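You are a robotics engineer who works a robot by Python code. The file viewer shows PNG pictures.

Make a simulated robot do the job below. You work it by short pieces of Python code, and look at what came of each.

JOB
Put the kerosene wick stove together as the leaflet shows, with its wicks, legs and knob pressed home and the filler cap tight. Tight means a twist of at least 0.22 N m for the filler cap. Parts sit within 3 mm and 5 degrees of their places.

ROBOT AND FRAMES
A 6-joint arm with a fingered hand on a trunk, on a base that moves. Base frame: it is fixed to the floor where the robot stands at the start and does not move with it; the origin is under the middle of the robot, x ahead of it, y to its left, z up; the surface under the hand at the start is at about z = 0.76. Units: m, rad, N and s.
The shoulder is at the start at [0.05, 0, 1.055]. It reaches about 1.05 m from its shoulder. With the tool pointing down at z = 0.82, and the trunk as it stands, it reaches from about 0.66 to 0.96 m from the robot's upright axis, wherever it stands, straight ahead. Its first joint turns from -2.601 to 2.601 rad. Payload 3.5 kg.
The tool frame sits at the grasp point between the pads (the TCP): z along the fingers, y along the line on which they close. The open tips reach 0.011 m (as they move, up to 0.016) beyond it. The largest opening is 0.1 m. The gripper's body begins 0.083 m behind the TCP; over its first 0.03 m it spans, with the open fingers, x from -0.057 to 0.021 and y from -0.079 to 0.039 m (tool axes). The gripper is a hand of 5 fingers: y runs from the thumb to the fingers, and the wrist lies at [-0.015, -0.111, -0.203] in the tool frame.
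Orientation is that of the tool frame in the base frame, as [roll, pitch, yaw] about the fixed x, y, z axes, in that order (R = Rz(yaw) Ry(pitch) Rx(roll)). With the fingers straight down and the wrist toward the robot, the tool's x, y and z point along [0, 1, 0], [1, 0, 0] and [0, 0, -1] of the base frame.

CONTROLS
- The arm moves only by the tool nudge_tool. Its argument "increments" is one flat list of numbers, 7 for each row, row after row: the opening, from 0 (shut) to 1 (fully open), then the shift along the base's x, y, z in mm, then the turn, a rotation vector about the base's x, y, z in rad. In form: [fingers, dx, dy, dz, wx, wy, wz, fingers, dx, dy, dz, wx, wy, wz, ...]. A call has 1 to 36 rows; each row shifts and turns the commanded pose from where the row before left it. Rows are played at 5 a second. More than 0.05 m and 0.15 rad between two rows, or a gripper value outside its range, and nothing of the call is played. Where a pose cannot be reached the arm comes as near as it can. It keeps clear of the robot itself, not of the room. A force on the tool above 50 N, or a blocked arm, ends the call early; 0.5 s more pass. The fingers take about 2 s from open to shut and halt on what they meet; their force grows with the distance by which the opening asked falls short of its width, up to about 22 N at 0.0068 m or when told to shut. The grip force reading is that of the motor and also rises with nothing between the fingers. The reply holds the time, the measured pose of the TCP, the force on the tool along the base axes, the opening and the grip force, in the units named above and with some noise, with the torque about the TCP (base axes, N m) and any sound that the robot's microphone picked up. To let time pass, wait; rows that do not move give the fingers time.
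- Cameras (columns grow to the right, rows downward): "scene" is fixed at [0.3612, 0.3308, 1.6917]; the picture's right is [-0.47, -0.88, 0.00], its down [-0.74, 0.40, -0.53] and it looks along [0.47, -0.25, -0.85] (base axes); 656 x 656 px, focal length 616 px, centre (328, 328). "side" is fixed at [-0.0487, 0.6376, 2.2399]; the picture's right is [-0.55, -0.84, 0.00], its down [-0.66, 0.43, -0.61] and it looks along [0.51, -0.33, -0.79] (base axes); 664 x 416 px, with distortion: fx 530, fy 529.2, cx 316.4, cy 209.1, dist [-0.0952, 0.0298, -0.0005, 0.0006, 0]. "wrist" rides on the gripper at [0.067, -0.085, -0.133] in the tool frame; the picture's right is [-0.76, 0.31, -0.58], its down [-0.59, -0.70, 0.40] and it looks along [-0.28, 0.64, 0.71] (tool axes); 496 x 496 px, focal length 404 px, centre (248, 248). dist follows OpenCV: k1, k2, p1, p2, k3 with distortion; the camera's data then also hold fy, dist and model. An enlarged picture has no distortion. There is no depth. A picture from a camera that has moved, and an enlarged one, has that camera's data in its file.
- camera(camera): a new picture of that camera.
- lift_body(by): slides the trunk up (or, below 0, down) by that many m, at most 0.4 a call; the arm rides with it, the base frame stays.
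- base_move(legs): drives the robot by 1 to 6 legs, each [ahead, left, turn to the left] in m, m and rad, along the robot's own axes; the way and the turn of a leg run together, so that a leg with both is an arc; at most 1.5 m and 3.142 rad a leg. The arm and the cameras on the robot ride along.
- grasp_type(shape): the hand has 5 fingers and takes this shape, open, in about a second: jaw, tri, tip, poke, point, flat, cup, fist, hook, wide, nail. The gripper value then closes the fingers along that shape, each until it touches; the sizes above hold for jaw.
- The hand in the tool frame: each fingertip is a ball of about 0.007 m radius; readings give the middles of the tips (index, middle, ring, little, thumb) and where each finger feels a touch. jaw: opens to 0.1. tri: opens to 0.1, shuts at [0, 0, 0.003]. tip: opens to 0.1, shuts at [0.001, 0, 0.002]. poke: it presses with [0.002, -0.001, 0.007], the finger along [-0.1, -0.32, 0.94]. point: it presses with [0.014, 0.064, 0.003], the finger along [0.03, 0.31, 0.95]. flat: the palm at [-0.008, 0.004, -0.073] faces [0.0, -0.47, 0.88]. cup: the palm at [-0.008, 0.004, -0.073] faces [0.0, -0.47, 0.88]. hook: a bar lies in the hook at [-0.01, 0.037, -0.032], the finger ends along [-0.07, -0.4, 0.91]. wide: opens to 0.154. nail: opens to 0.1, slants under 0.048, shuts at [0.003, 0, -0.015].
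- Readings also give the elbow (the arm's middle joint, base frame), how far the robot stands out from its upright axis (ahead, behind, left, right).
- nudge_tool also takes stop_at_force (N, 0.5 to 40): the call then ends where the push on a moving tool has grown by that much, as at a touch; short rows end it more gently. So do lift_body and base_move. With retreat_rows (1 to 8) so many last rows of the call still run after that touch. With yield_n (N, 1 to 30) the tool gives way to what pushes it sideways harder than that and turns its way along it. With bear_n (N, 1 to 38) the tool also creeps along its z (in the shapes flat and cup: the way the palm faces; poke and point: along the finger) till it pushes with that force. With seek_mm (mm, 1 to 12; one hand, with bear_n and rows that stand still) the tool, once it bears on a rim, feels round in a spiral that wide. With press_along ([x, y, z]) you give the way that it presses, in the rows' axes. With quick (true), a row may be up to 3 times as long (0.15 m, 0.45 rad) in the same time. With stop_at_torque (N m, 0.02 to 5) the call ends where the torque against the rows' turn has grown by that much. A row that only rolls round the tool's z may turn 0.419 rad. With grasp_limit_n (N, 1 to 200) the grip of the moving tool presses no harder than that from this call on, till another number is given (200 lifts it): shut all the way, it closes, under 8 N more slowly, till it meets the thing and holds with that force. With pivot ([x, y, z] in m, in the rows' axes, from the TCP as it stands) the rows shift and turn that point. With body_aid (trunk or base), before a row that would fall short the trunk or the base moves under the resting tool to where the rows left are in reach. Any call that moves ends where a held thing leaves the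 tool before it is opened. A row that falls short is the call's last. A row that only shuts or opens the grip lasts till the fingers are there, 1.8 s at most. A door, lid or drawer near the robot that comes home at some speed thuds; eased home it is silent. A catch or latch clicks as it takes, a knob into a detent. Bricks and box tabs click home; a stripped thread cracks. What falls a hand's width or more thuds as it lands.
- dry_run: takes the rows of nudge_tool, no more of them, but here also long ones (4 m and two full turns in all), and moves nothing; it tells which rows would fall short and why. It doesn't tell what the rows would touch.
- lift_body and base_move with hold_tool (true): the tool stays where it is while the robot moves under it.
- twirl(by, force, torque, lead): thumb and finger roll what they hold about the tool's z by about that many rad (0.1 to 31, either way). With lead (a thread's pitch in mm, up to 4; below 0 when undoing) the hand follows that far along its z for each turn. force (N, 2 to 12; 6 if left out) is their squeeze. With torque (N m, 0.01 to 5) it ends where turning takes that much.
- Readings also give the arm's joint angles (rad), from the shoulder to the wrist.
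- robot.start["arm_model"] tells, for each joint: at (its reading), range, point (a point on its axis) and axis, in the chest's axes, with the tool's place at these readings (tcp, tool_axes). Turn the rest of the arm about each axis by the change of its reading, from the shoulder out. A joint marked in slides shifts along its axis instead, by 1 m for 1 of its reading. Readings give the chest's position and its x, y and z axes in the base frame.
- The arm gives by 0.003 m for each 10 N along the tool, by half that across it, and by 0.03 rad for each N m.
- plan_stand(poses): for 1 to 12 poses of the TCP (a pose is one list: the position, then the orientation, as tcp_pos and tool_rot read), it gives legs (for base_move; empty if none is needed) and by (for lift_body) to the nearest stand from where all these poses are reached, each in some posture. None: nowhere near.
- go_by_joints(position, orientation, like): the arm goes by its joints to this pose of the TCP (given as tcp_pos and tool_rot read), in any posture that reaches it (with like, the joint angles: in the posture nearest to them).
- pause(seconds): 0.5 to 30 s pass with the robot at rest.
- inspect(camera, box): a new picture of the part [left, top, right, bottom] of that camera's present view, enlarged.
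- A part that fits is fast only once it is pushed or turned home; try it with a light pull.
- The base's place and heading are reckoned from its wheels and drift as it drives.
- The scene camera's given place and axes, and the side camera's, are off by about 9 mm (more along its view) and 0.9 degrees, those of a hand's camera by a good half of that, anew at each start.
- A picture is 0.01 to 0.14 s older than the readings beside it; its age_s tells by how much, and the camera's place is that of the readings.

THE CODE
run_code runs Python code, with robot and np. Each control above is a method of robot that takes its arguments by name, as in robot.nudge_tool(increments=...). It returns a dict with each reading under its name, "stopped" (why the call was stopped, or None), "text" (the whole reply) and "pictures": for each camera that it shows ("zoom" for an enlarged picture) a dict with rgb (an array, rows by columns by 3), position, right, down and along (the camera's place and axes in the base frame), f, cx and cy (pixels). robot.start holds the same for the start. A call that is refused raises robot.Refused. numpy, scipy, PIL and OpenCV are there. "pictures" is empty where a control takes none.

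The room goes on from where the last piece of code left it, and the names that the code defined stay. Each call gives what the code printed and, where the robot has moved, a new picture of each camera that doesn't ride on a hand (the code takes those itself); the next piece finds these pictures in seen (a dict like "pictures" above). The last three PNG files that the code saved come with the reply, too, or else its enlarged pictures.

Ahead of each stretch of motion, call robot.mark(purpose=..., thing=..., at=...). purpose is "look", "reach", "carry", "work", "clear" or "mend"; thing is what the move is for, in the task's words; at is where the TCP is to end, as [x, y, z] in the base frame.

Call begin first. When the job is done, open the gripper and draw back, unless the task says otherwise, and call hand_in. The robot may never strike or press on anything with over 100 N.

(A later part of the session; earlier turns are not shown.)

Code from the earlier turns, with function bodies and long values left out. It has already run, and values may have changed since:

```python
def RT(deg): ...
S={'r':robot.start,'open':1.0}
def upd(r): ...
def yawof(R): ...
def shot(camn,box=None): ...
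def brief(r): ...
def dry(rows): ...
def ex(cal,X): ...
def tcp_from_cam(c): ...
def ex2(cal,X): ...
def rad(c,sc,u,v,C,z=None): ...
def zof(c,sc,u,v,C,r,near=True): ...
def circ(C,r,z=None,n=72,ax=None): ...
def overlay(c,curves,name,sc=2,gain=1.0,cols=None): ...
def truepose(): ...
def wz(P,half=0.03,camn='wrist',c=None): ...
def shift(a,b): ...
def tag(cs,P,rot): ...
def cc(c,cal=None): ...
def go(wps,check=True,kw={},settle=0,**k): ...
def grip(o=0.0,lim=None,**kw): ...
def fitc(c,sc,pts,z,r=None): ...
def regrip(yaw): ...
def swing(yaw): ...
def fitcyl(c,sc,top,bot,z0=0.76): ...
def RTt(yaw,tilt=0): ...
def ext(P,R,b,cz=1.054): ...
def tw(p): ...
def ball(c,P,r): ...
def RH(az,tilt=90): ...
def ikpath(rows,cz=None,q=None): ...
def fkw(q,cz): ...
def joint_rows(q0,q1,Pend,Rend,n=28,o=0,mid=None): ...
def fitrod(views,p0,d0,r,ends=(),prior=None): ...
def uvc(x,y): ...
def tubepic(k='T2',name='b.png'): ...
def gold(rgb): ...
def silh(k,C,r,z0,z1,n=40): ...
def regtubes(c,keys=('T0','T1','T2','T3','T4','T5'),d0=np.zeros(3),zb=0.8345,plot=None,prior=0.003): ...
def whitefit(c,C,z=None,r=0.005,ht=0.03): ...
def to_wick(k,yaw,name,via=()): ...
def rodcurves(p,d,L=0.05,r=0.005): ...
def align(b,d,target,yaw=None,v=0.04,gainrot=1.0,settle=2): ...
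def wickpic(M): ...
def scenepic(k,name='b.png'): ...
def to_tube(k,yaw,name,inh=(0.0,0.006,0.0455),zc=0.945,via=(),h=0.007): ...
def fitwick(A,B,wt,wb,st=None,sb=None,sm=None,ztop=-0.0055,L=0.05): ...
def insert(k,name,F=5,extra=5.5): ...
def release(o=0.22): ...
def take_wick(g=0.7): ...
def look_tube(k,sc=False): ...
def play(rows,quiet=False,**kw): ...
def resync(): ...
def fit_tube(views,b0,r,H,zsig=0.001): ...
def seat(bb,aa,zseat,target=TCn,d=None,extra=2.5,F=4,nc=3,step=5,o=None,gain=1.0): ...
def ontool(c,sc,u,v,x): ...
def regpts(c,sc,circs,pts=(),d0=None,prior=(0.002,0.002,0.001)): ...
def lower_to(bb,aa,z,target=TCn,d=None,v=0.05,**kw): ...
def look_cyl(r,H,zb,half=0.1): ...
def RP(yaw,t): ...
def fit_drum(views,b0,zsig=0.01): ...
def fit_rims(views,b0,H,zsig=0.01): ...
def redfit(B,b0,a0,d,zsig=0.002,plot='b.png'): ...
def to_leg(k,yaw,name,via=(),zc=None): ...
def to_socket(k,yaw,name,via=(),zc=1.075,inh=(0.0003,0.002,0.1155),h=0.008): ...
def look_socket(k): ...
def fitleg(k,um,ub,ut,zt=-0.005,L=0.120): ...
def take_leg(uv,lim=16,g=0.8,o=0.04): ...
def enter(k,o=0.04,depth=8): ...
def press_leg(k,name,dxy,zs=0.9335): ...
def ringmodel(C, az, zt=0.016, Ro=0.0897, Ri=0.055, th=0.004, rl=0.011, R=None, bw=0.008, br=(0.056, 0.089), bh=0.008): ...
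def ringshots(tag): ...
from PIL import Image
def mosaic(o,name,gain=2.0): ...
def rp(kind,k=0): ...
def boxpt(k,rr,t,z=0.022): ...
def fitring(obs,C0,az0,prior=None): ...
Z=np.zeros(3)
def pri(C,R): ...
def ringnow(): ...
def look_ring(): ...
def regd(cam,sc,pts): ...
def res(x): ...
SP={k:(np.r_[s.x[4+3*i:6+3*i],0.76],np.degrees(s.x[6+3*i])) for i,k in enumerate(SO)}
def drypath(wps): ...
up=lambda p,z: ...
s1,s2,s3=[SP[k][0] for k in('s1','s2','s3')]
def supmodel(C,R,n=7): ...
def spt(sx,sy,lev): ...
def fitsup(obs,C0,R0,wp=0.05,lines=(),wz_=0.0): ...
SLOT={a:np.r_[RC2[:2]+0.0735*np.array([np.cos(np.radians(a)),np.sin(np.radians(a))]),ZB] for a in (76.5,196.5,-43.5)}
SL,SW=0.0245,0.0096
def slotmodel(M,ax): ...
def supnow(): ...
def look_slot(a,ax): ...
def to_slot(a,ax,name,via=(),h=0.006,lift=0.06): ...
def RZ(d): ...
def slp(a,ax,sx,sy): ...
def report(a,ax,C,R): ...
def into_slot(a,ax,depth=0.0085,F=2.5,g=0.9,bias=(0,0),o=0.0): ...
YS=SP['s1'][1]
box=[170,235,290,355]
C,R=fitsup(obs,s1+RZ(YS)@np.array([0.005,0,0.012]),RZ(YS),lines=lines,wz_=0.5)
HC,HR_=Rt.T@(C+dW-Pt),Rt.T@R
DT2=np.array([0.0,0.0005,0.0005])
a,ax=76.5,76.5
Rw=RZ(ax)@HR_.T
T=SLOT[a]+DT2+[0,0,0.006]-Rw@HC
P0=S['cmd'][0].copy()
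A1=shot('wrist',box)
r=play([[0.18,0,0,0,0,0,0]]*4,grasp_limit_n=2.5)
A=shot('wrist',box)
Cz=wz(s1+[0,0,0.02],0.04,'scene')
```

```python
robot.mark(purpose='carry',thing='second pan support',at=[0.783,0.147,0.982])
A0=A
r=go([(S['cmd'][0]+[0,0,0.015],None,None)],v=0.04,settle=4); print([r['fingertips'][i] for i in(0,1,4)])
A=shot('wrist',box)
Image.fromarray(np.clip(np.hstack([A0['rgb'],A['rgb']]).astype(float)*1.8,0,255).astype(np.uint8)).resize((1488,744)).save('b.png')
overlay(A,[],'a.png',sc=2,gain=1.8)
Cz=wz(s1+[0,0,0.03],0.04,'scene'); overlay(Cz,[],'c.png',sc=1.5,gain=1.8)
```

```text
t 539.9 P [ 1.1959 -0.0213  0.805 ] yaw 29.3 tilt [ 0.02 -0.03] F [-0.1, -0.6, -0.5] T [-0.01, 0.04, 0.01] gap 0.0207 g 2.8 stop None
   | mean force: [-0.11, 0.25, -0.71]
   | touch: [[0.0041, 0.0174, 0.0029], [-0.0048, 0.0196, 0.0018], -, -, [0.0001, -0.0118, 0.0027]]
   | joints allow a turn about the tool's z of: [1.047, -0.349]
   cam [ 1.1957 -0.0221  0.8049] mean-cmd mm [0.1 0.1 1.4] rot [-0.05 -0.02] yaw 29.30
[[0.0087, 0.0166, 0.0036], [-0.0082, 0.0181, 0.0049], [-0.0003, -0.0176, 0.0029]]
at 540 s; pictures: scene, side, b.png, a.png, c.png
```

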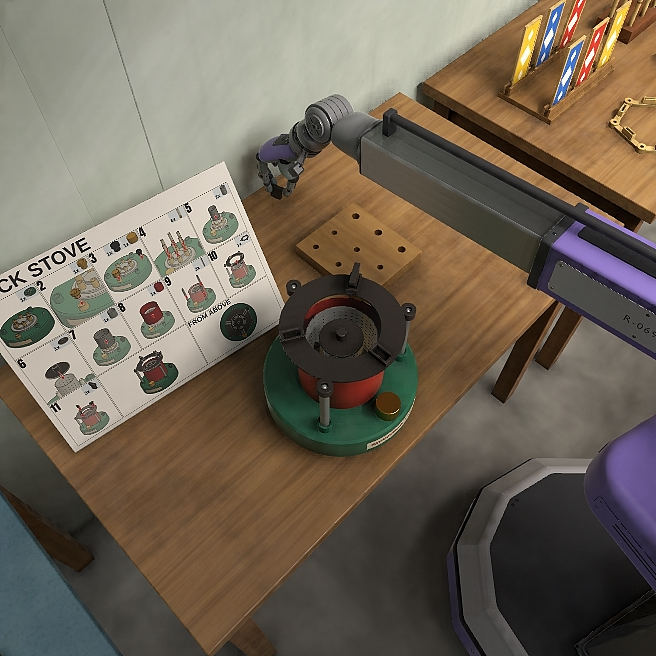

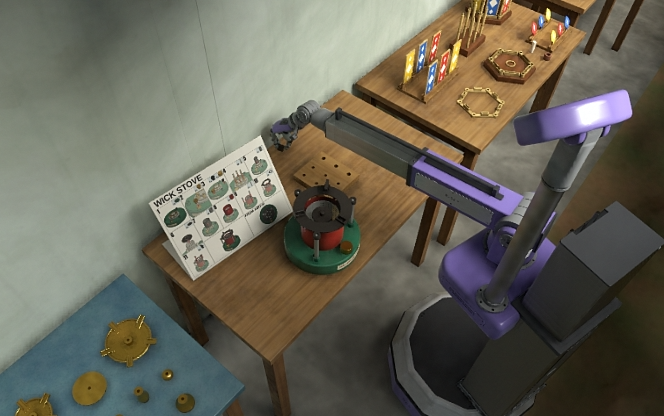

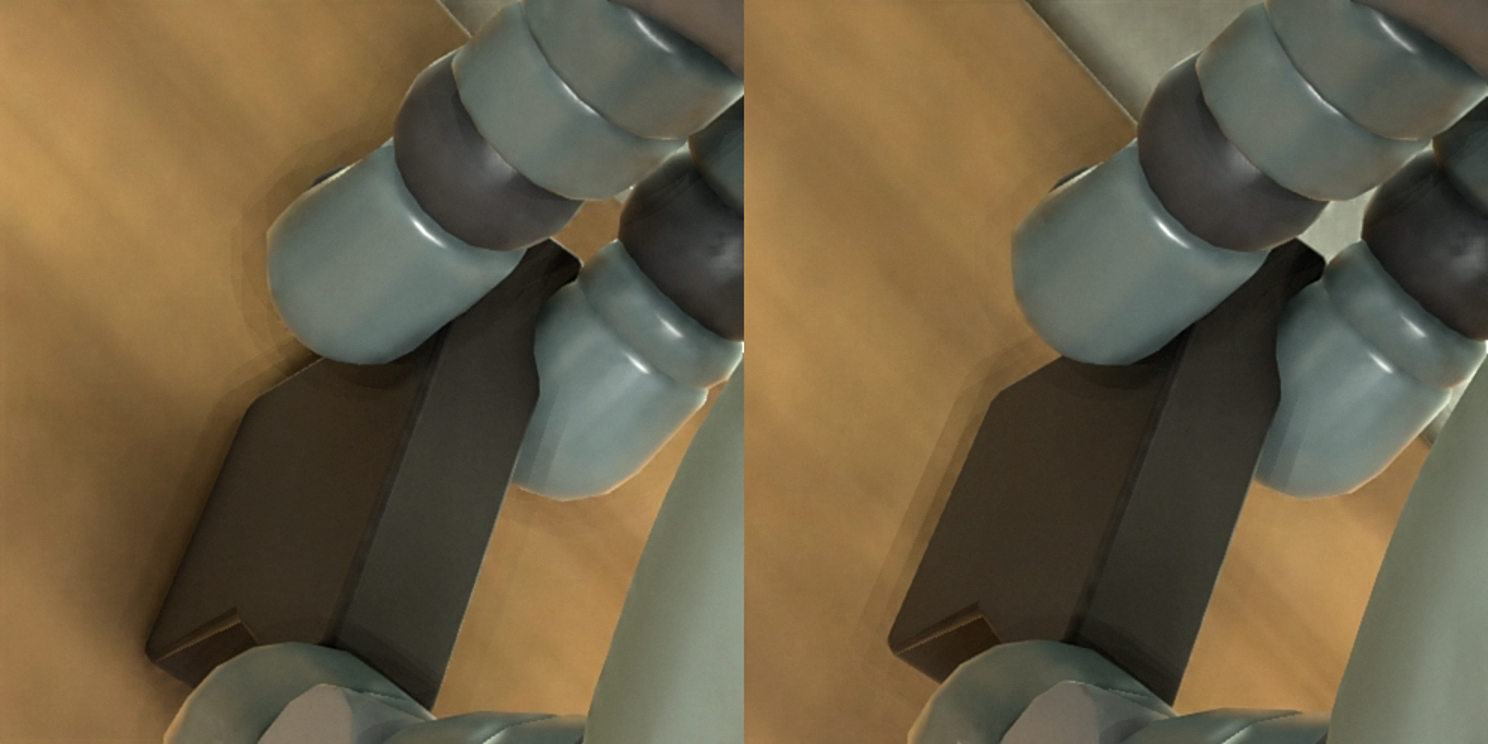

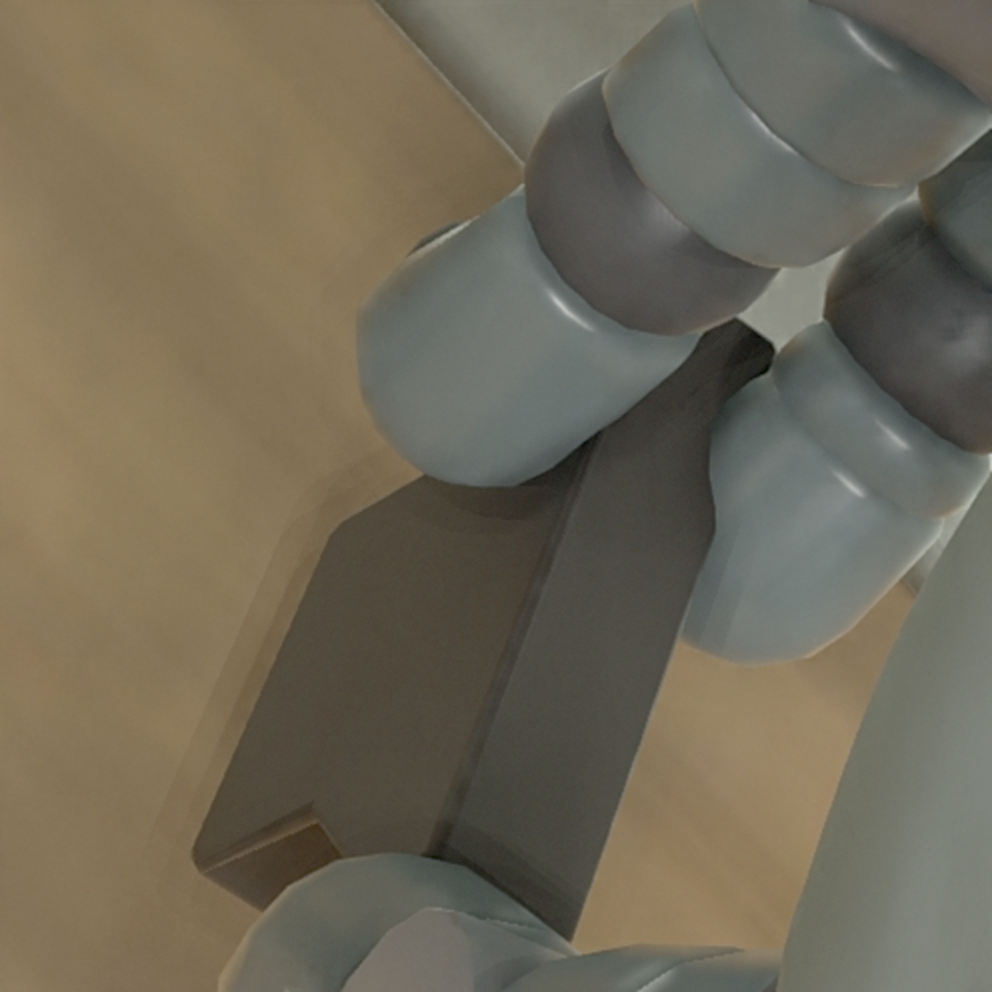

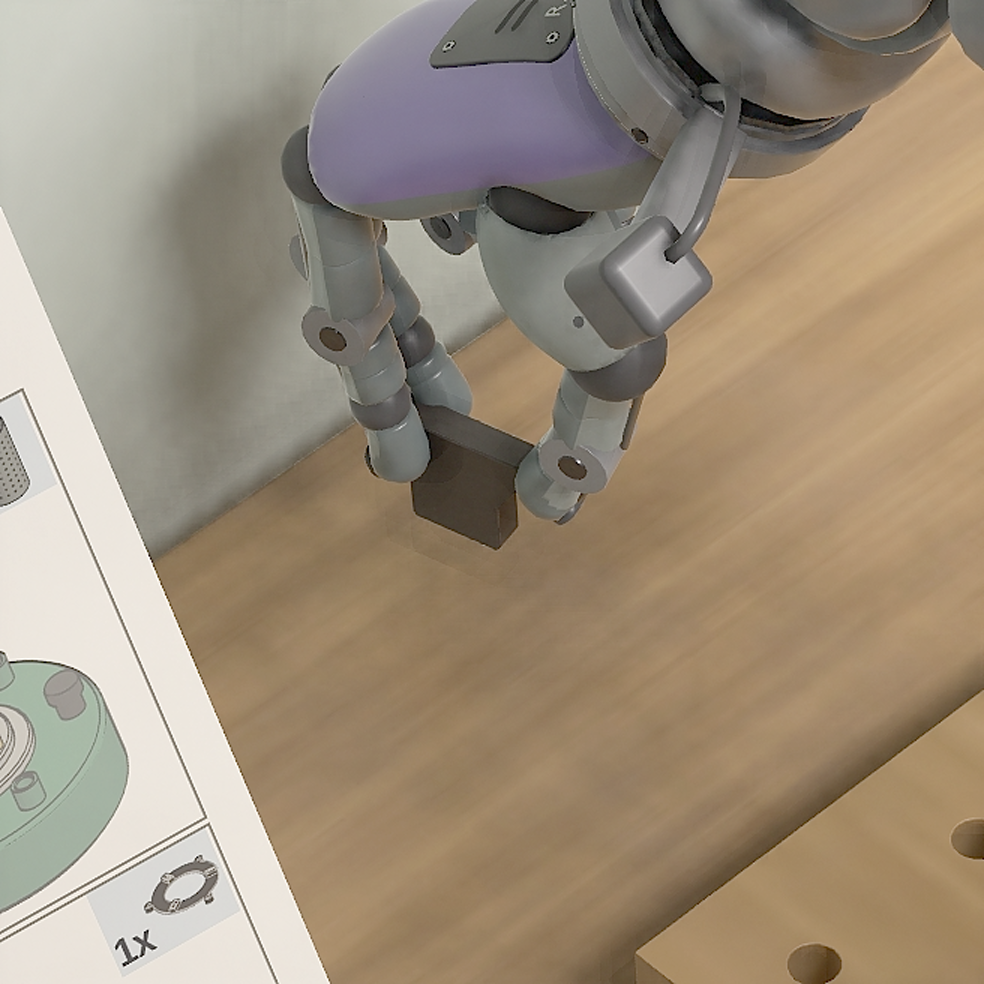

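```python
cA,cC=cc(A),cc(Cz); Pt,Rt=S['true']; dW=np.array([0.0016,-0.0006,0.0007])
obs=[(cA,2,spt(1,-1,'t'),(775,350),dW),(cA,2,spt(-1,1,'b'),(195,857),dW),(cA,2,spt(-1,1,'n'),(314,812),dW),(cA,2,spt(1,1,'b'),(335,528),dW),
     (cC,1.5,spt(-1,1,'b'),(497,548),Z),(cC,1.5,spt(-1,-1,'b'),(517,528),Z),(cC,1.5,spt(1,1,'b'),(414,512),Z)]
lines=[(cA,2,spt(1,1,'t'),spt(-1,1,'t'),uv,dW) for uv in((553,550),(447,835))]+[(cA,2,spt(1,-1,'t'),spt(-1,-1,'t'),uv,dW) for uv in((679,640),(575,925))]
C,R=fitsup(obs,s1+RZ(YS)@np.array([0.007,0,0.015]),RZ(YS),lines=lines,wz_=0.5)
HC,HR_=Rt.T@(C+dW-Pt),Rt.T@R; print(HC,HR_)
Rw=RZ(ax)@HR_.T; T=SLOT[a]+DT2+[0,0,0.006]-Rw@HC; S['R']=Rw; P0=S['cmd'][0].copy(); print(T,yawof(Rw),Rw[:,2])
assert Rw[2,2]<-0.99
r=go([(P0+[-0.012,-0.004,0.06],None,None),(np.array([1.02,-0.035,0.99]),RT(40),None),(np.array([0.89,0.06,1.04]),Rw,None),(T+[0,0,0.04],Rw,None),(T,Rw,None)],v=0.16,acc=0.25,settle=2,blend=0.04); print([r['fingertips'][i] for i in(0,1,4)])
A,B=look_slot(a,ax)
```

```text
C [ 1.201  -0.018   0.7754] axis 30.9 up [ 0.003 -0.03   1.   ] res [-0.15  0.04  0.06  0.02  0.13 -0.14  0.33 -0.24  0.23  0.25 -0.18  0.04  0.26  0.15  0.31  0.17 -0.39 -0.13]
[-0.0003  0.0077  0.0289] [[ 0.0272  0.9992 -0.0282]
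 [ 0.9995 -0.0276 -0.012 ]
 [-0.0127 -0.0279 -0.9995]]
[0.7825 0.1455 0.9972] 74.92117936118123 [ 0.0241 -0.0189 -0.9995]
t 545.0 P [0.7816 0.1459 0.9982] yaw 74.9 tilt [-1.09 -1.49] F [-0.5, -0.9, -0.8] T [-0.03, -0.03, 0.01] gap 0.0206 g 2.5 stop None
   | mean force: [-0.19, 0.02, -0.45]
   | touch: [[0.0044, 0.0168, 0.0023], [-0.0044, 0.0188, 0.0023], -, -, [-0.0007, -0.0125, 0.0023]]
   | joints allow a turn about the tool's z of: [2.269, -0.524]
   cam [0.7814 0.1462 0.9985] mean-cmd mm [-1.   0.5  1.1] rot [-1.01 -1.49] yaw 74.94
[[0.0087, 0.0166, 0.0036], [-0.0095, 0.017, 0.0026], [-0.0003, -0.0176, 0.0029]]
at 545 s; pictures: scene, side, a.png, b.png
```

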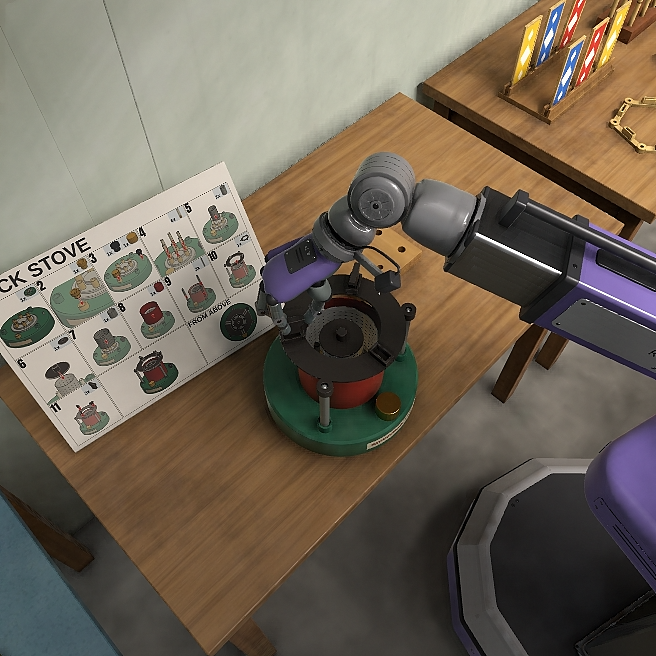

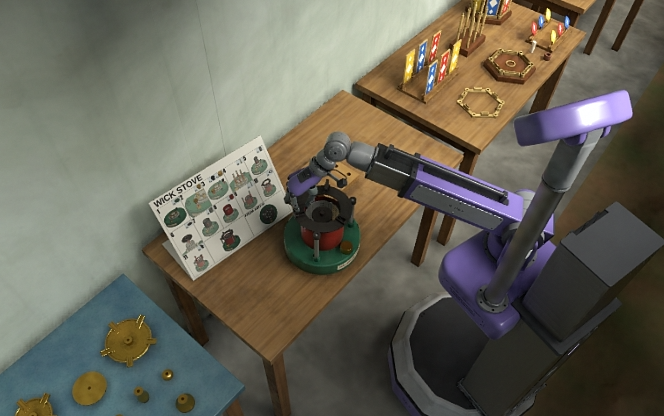

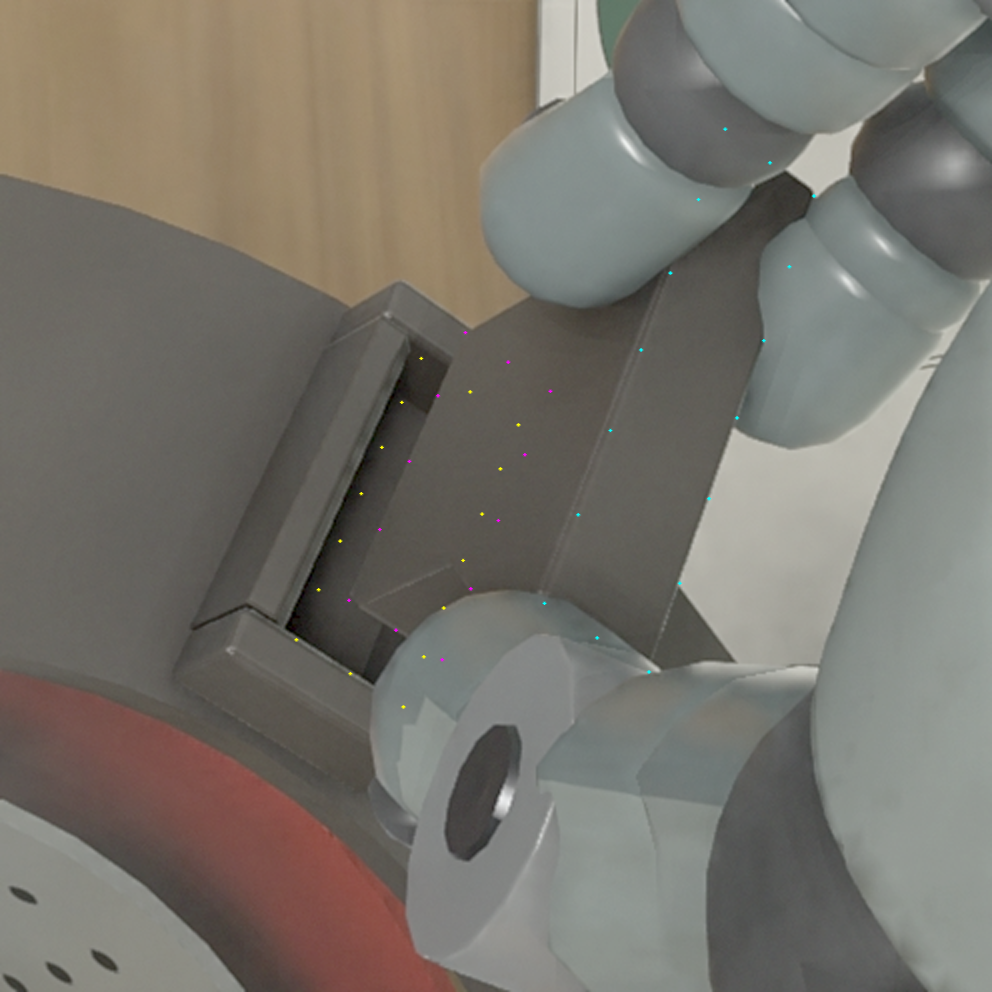

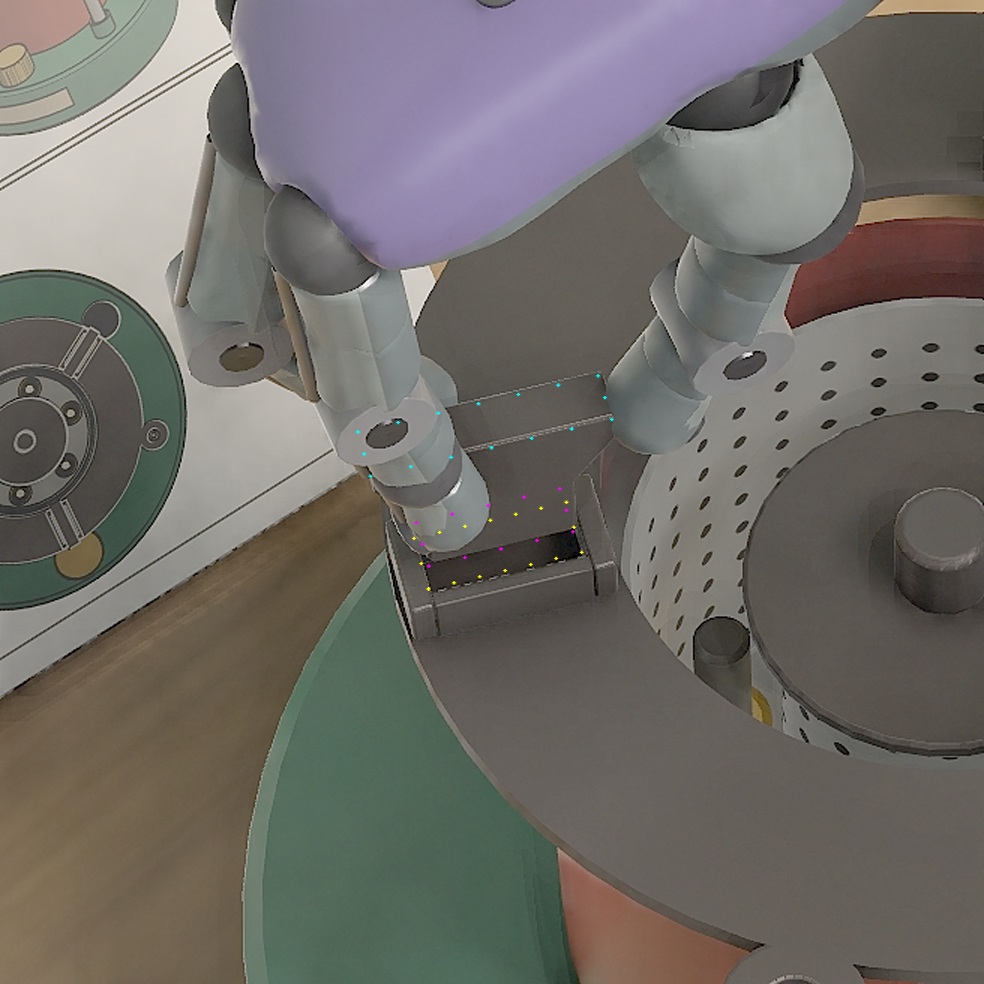

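```python
def bxp(a,ax,sx,sy): return SLOT[a]+RZ(ax)@np.array([sx*SL/2,sy*0.0081,-0.0002])
cA,cB=cc(A),cc(B)
dA=regd(cA,2,[(bxp(a,ax,1,1),(386,319)),(bxp(a,ax,-1,1),(246,607))])
dB=regd(cB,1.5,[(bxp(a,ax,1,1),(433,604)),(bxp(a,ax,-1,1),(593,568)),(bxp(a,ax,-1,-1),(567,479)),(bxp(a,ax,1,-1),(411,517))])
obs=[(cA,2,spt(1,-1,'t'),(812,196),dA),(cA,2,spt(-1,1,'b'),(353,597),dA),(cA,2,spt(-1,1,'n'),(452,563),dA),(cA,2,spt(1,1,'b'),(468,331),dA),
     (cB,1.5,spt(-1,-1,'t'),(599,374),dB),(cB,1.5,spt(-1,1,'t'),(611,417),dB),(cB,1.5,spt(-1,1,'b'),(576,530),dB),(cB,1.5,spt(1,1,'b'),(432,561),dB)]
lines=[(cA,2,spt(1,1,'t'),spt(-1,1,'t'),uv,dA) for uv in((610,420),(543,590))]+[(cA,2,spt(1,-1,'t'),spt(-1,-1,'t'),uv,dA) for uv in((732,430),(659,645))]+[(cB,1.5,spt(1,1,'t'),spt(-1,1,'t'),(468,449),dB)]
Cn,Rn=supnow(); C,R=fitsup(obs,Cn-dA,Rn,lines=lines); report(a,ax,C,R); print(Cn-dA)
overlay(A,supmodel(C+dA,R)+[slotmodel(SLOT[a]+dA,ax)],'a.png',sc=2,gain=2.0); overlay(B,supmodel(C+dB,R)+[slotmodel(SLOT[a]+dB,ax)],'b.png',sc=1.5,gain=2.0)
```

```text
reg [-0.5412  1.4286  0.2492] [-0.43  0.33  0.4  -0.31  0.12]
reg [ 0.3622 -0.7671  0.1438] [ 0.59 -0.19 -0.43 -0.29 -0.39  0.41  0.24  0.09  0.07]
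C [0.7853 0.1524 0.9679] axis 76.4 up [ 0.008 -0.008  1.   ] res [-0.5   0.33 -0.2  -0.27 -0.43 -0.4  -0.25  0.1  -0.09 -0.29  0.04 -0.56 -0.49 -0.69 -0.11 -0.37  0.18  0.27 -0.57 -0.78  0.4 ]
foot-slot (along,across,up) mm [0.5  0.24 6.09] rot (roll,pitch,yaw) [ 0.5 -0.3 -0.1]
[0.785  0.1516 0.9693]
at 545 s; pictures: a.png, b.png
```

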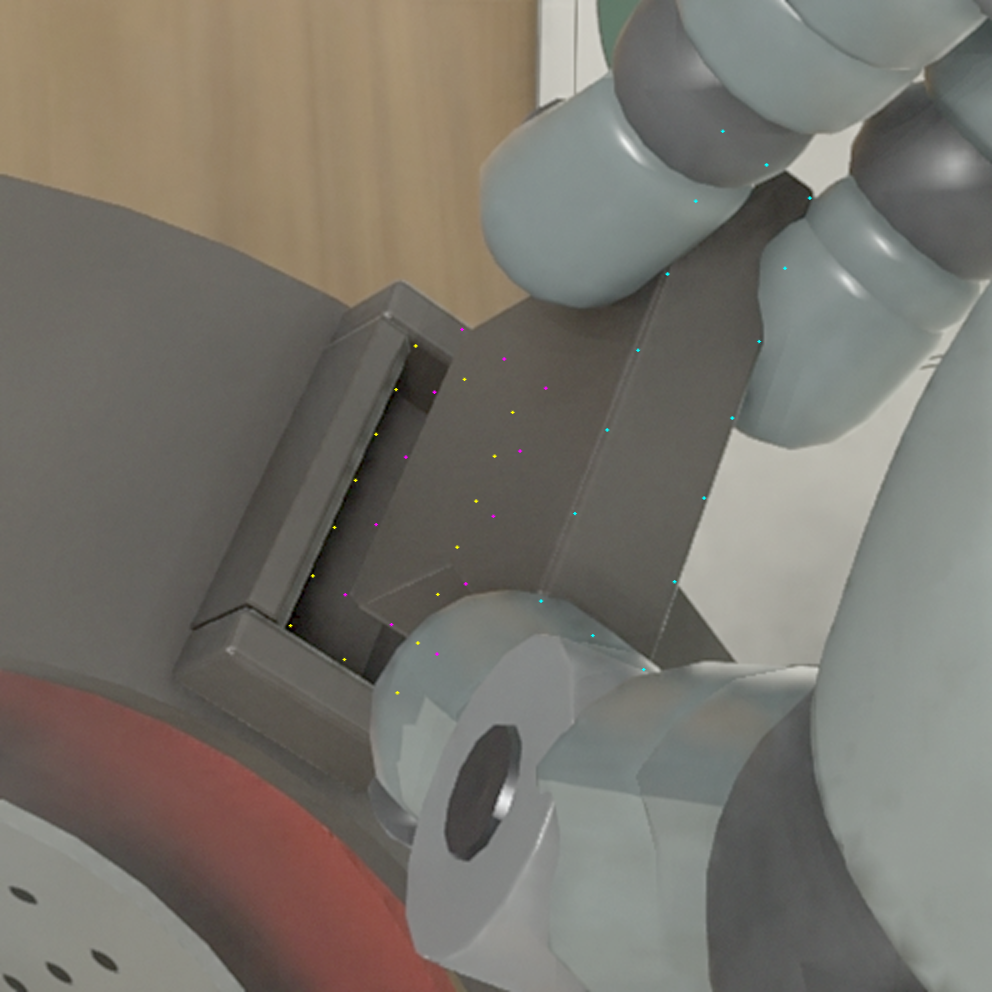

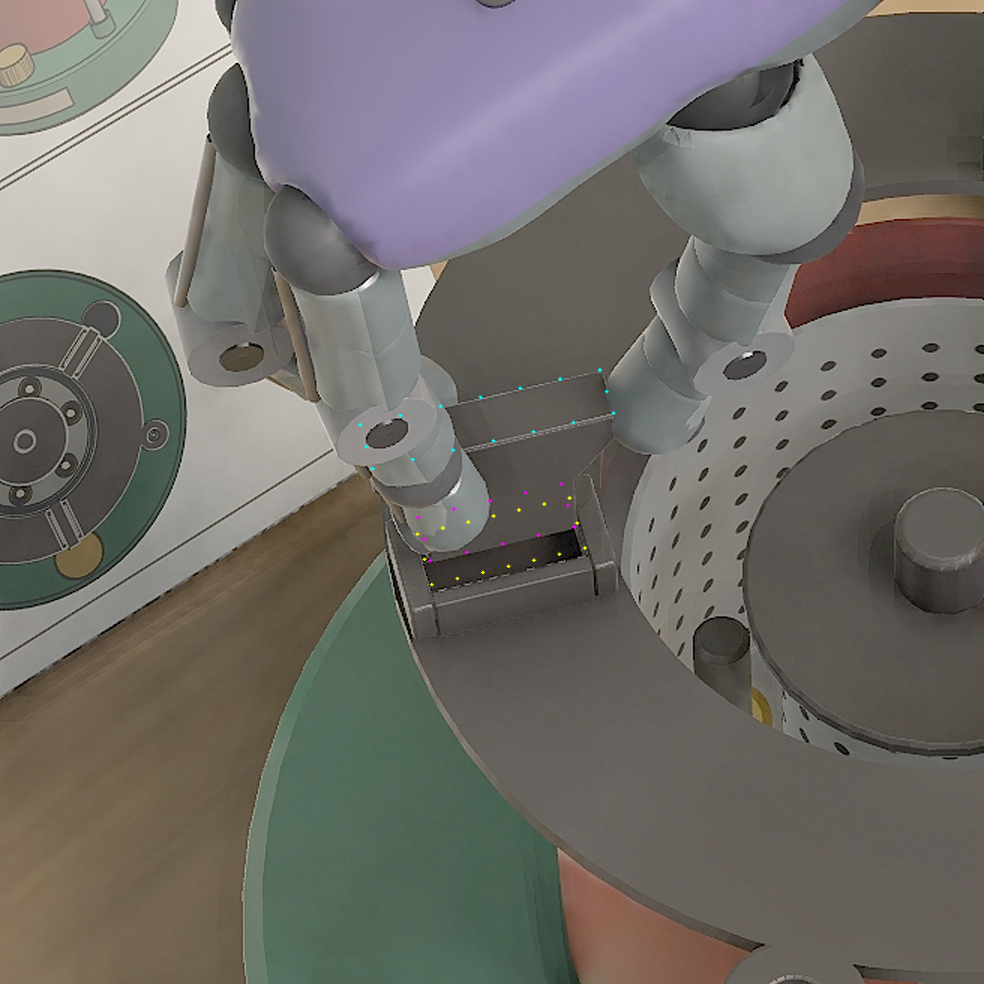

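```python
Pt,Rt=S['true']; HC,HR_=Rt.T@(C+dA-Pt),Rt.T@R
r=into_slot(a,ax,o=0.18,F=2.0,g=0.7,depth=0.009); A,B=look_slot(a,ax); print(r['fingertips'])
```

```text
t 547.4 P [0.7808 0.1466 0.984 ] yaw 75.0 tilt [-1.32 -1.9 ] F [0.2, -0.2, 0.9] T [-0.02, 0.02, -0.01] gap 0.0205 g 2.1 stop stopped in row 8: the force on the tool changed by as much as was asked; the commanded pose now lies on the row's line, as far along as the tool got
   | touch: [[0.0037, 0.0165, 0.0017], [-0.0054, 0.0193, 0.0029], -, -, [0.0001, -0.0107, 0.0034]]
   | joints allow a turn about the tool's z of: [2.269, -0.524]
   | stopped in row 8: the force on the tool changed by as much as was asked; the commanded pose now lies on the row's line, as far along as the tool got
   cam [0.7809 0.1448 0.9839] mean-cmd mm [-1.2  0.1  1.4] rot [-1.3  -1.96] yaw 74.97
down 14.4 of 6.1 + slot
[[0.009, 0.0156, 0.004], [-0.0095, 0.017, 0.0026], [-0.0221, -0.0181, -0.0457], [-0.0325, -0.0145, -0.0535], [-0.0003, -0.0176, 0.0029]]
at 547 s; pictures: scene, side, a.png, b.png
```

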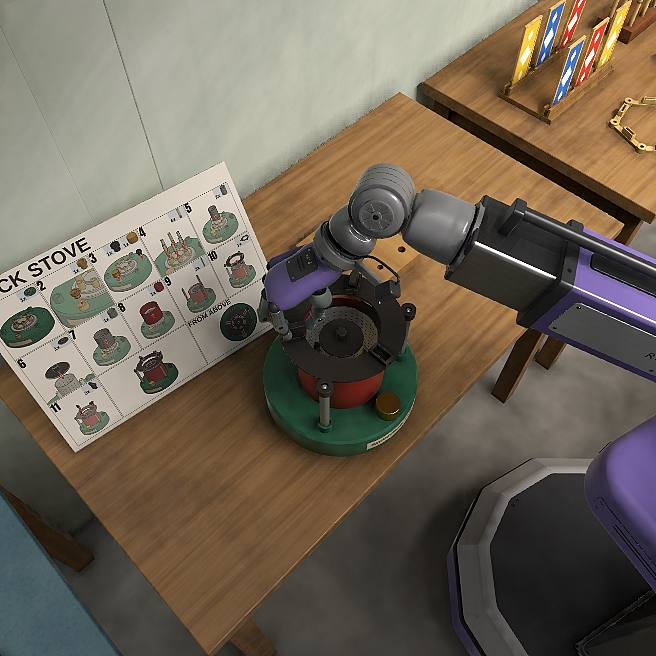

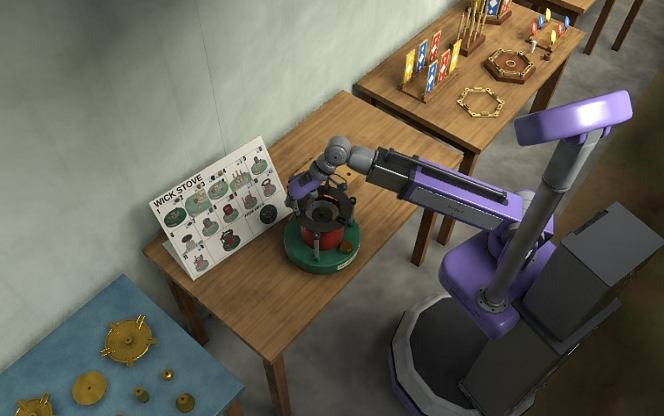

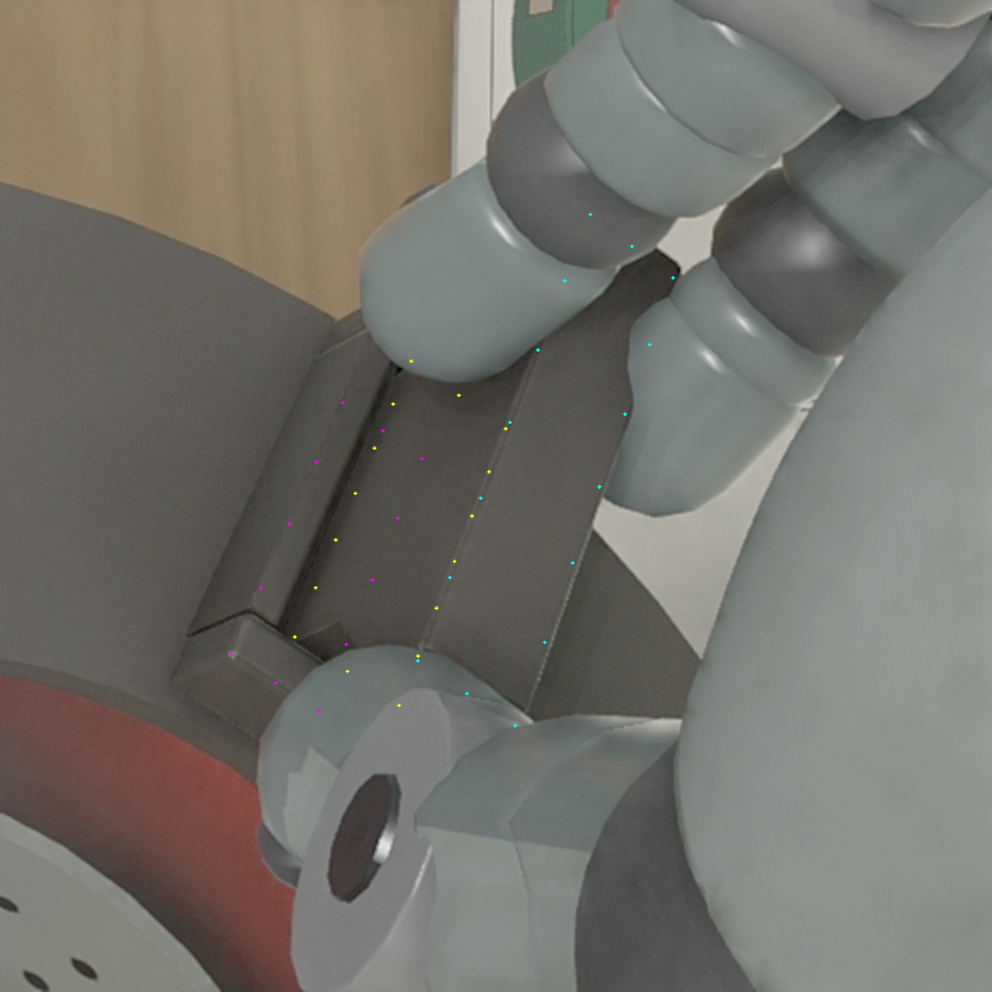

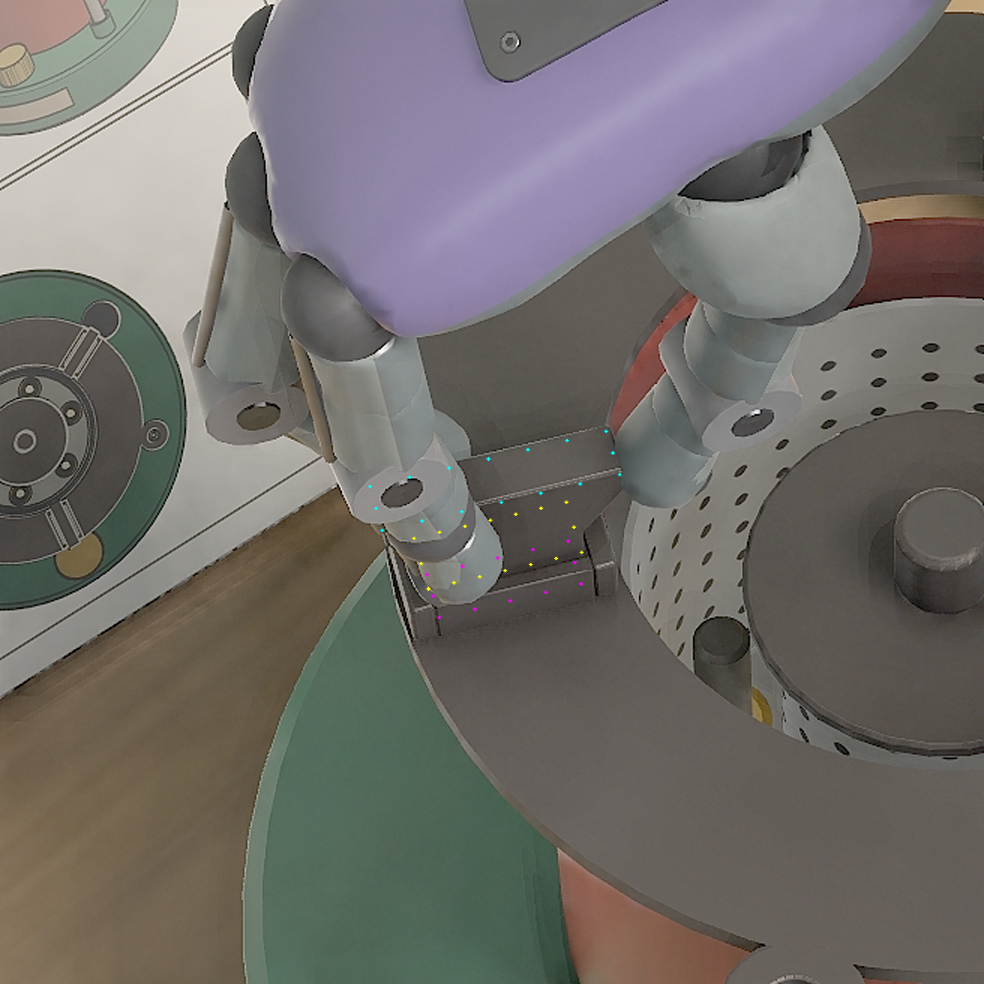

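```python
P0=S['cmd'][0].copy()
robot.mark(purpose='clear',thing='second pan support',at=[float(P0[0]),float(P0[1]),1.03])
r=upd(robot.grasp_type(shape='tip')); S['open']=1.0; brief(r); print(r['fingertips'])
Cs=SLOT[a]+dB-[0,0,0.008]
A=wz(SLOT[a]+[0,0,0.012],0.045); overlay(A,supmodel(SLOT[a]+dA-[0,0,0.008],ax)[:1],'a.png',sc=2,gain=1.8)
B=wz(SLOT[a]+[0,0,0.015],0.035,'scene'); overlay(B,supmodel(Cs,ax)[:1],'b.png',sc=1.5,gain=1.8)
```

```text
t 548.3 P [0.7807 0.1466 0.984 ] yaw 75.0 tilt [-1.32 -1.9 ] F [0.9, 0.2, 0.1] T [0.0, 0.02, -0.01] gap 0.0987 g 0.1 stop None
[[0.0025, 0.0546, 0.0003], [-0.0092, -0.011, -0.0298], [-0.0247, -0.017, -0.0416], [-0.0332, -0.016, -0.0499], [0.0017, -0.0542, 0.0019]]
at 548 s; pictures: scene, side, a.png, b.png
```

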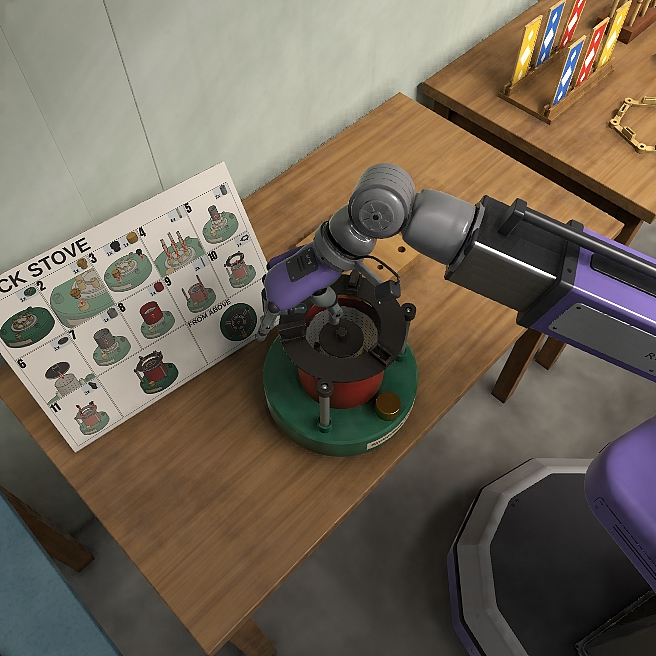

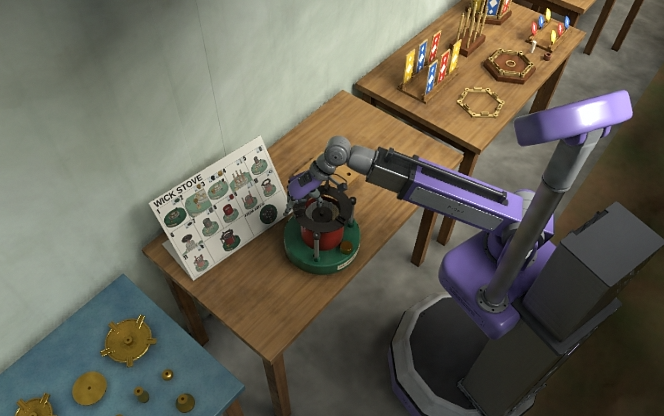

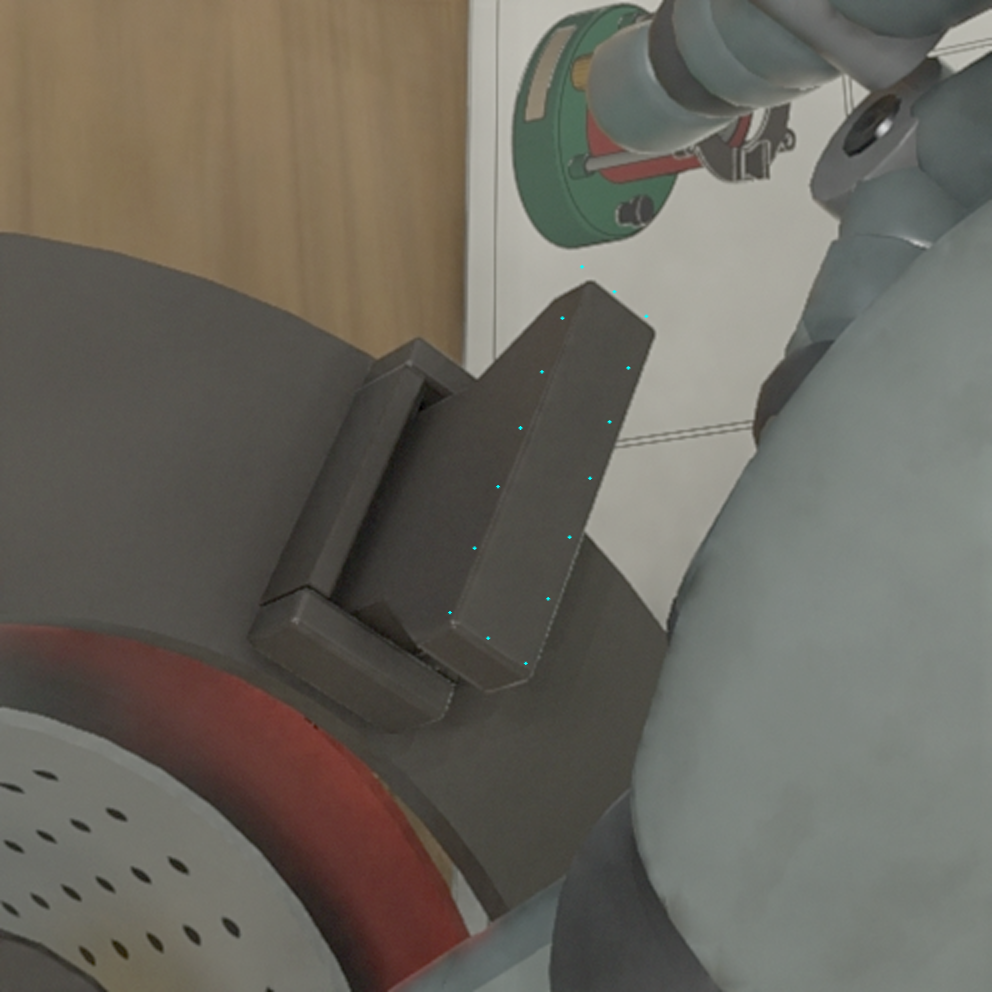

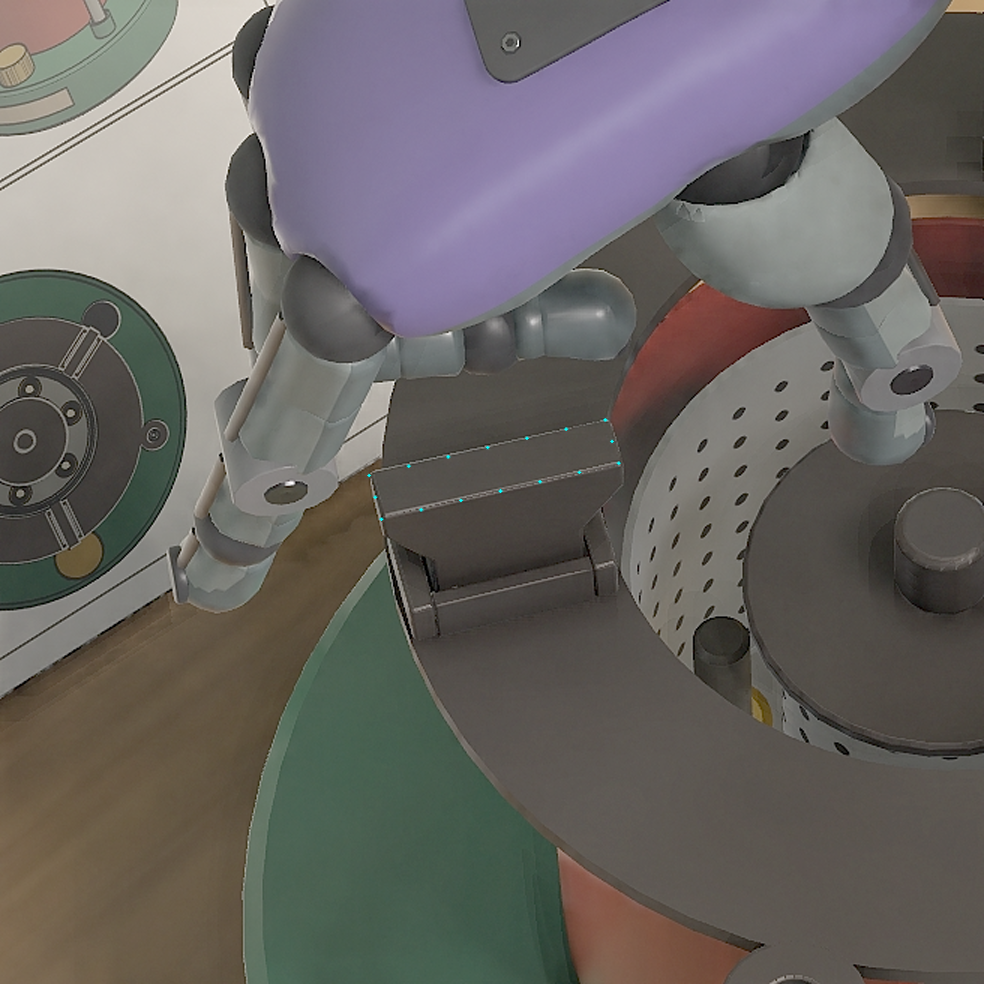

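```python
for D_ in (0.18,0.19,0.21):
    sh=np.array([D_,0,0])
    print(D_,drypath([(up(S['cmd'][0],1.035),75),([0.93,-0.12,1.0],40),(up(s3,0.835)+sh,7),(up(s3,0.787)+sh,7),(up(s3,0.86)+sh,7),(np.array([0.75,-0.17,1.02])+sh,12),(up(SLOT[196.5],1.035)+sh,16.5),(up(SLOT[196.5],0.98)+sh,16.5)]))
D=shot('side'); overlay(D,[circ([0.11,-0.32,0.0],0.33,n=48),circ([0.11,-0.32,0.3],0.33,n=48)],'a.png',sc=2,gain=1.6)
```

```text
0.18 every row is in reach
0.19 every row is in reach
0.21 every row is in reach
at 548 s; pictures: scene, side, a.png
```

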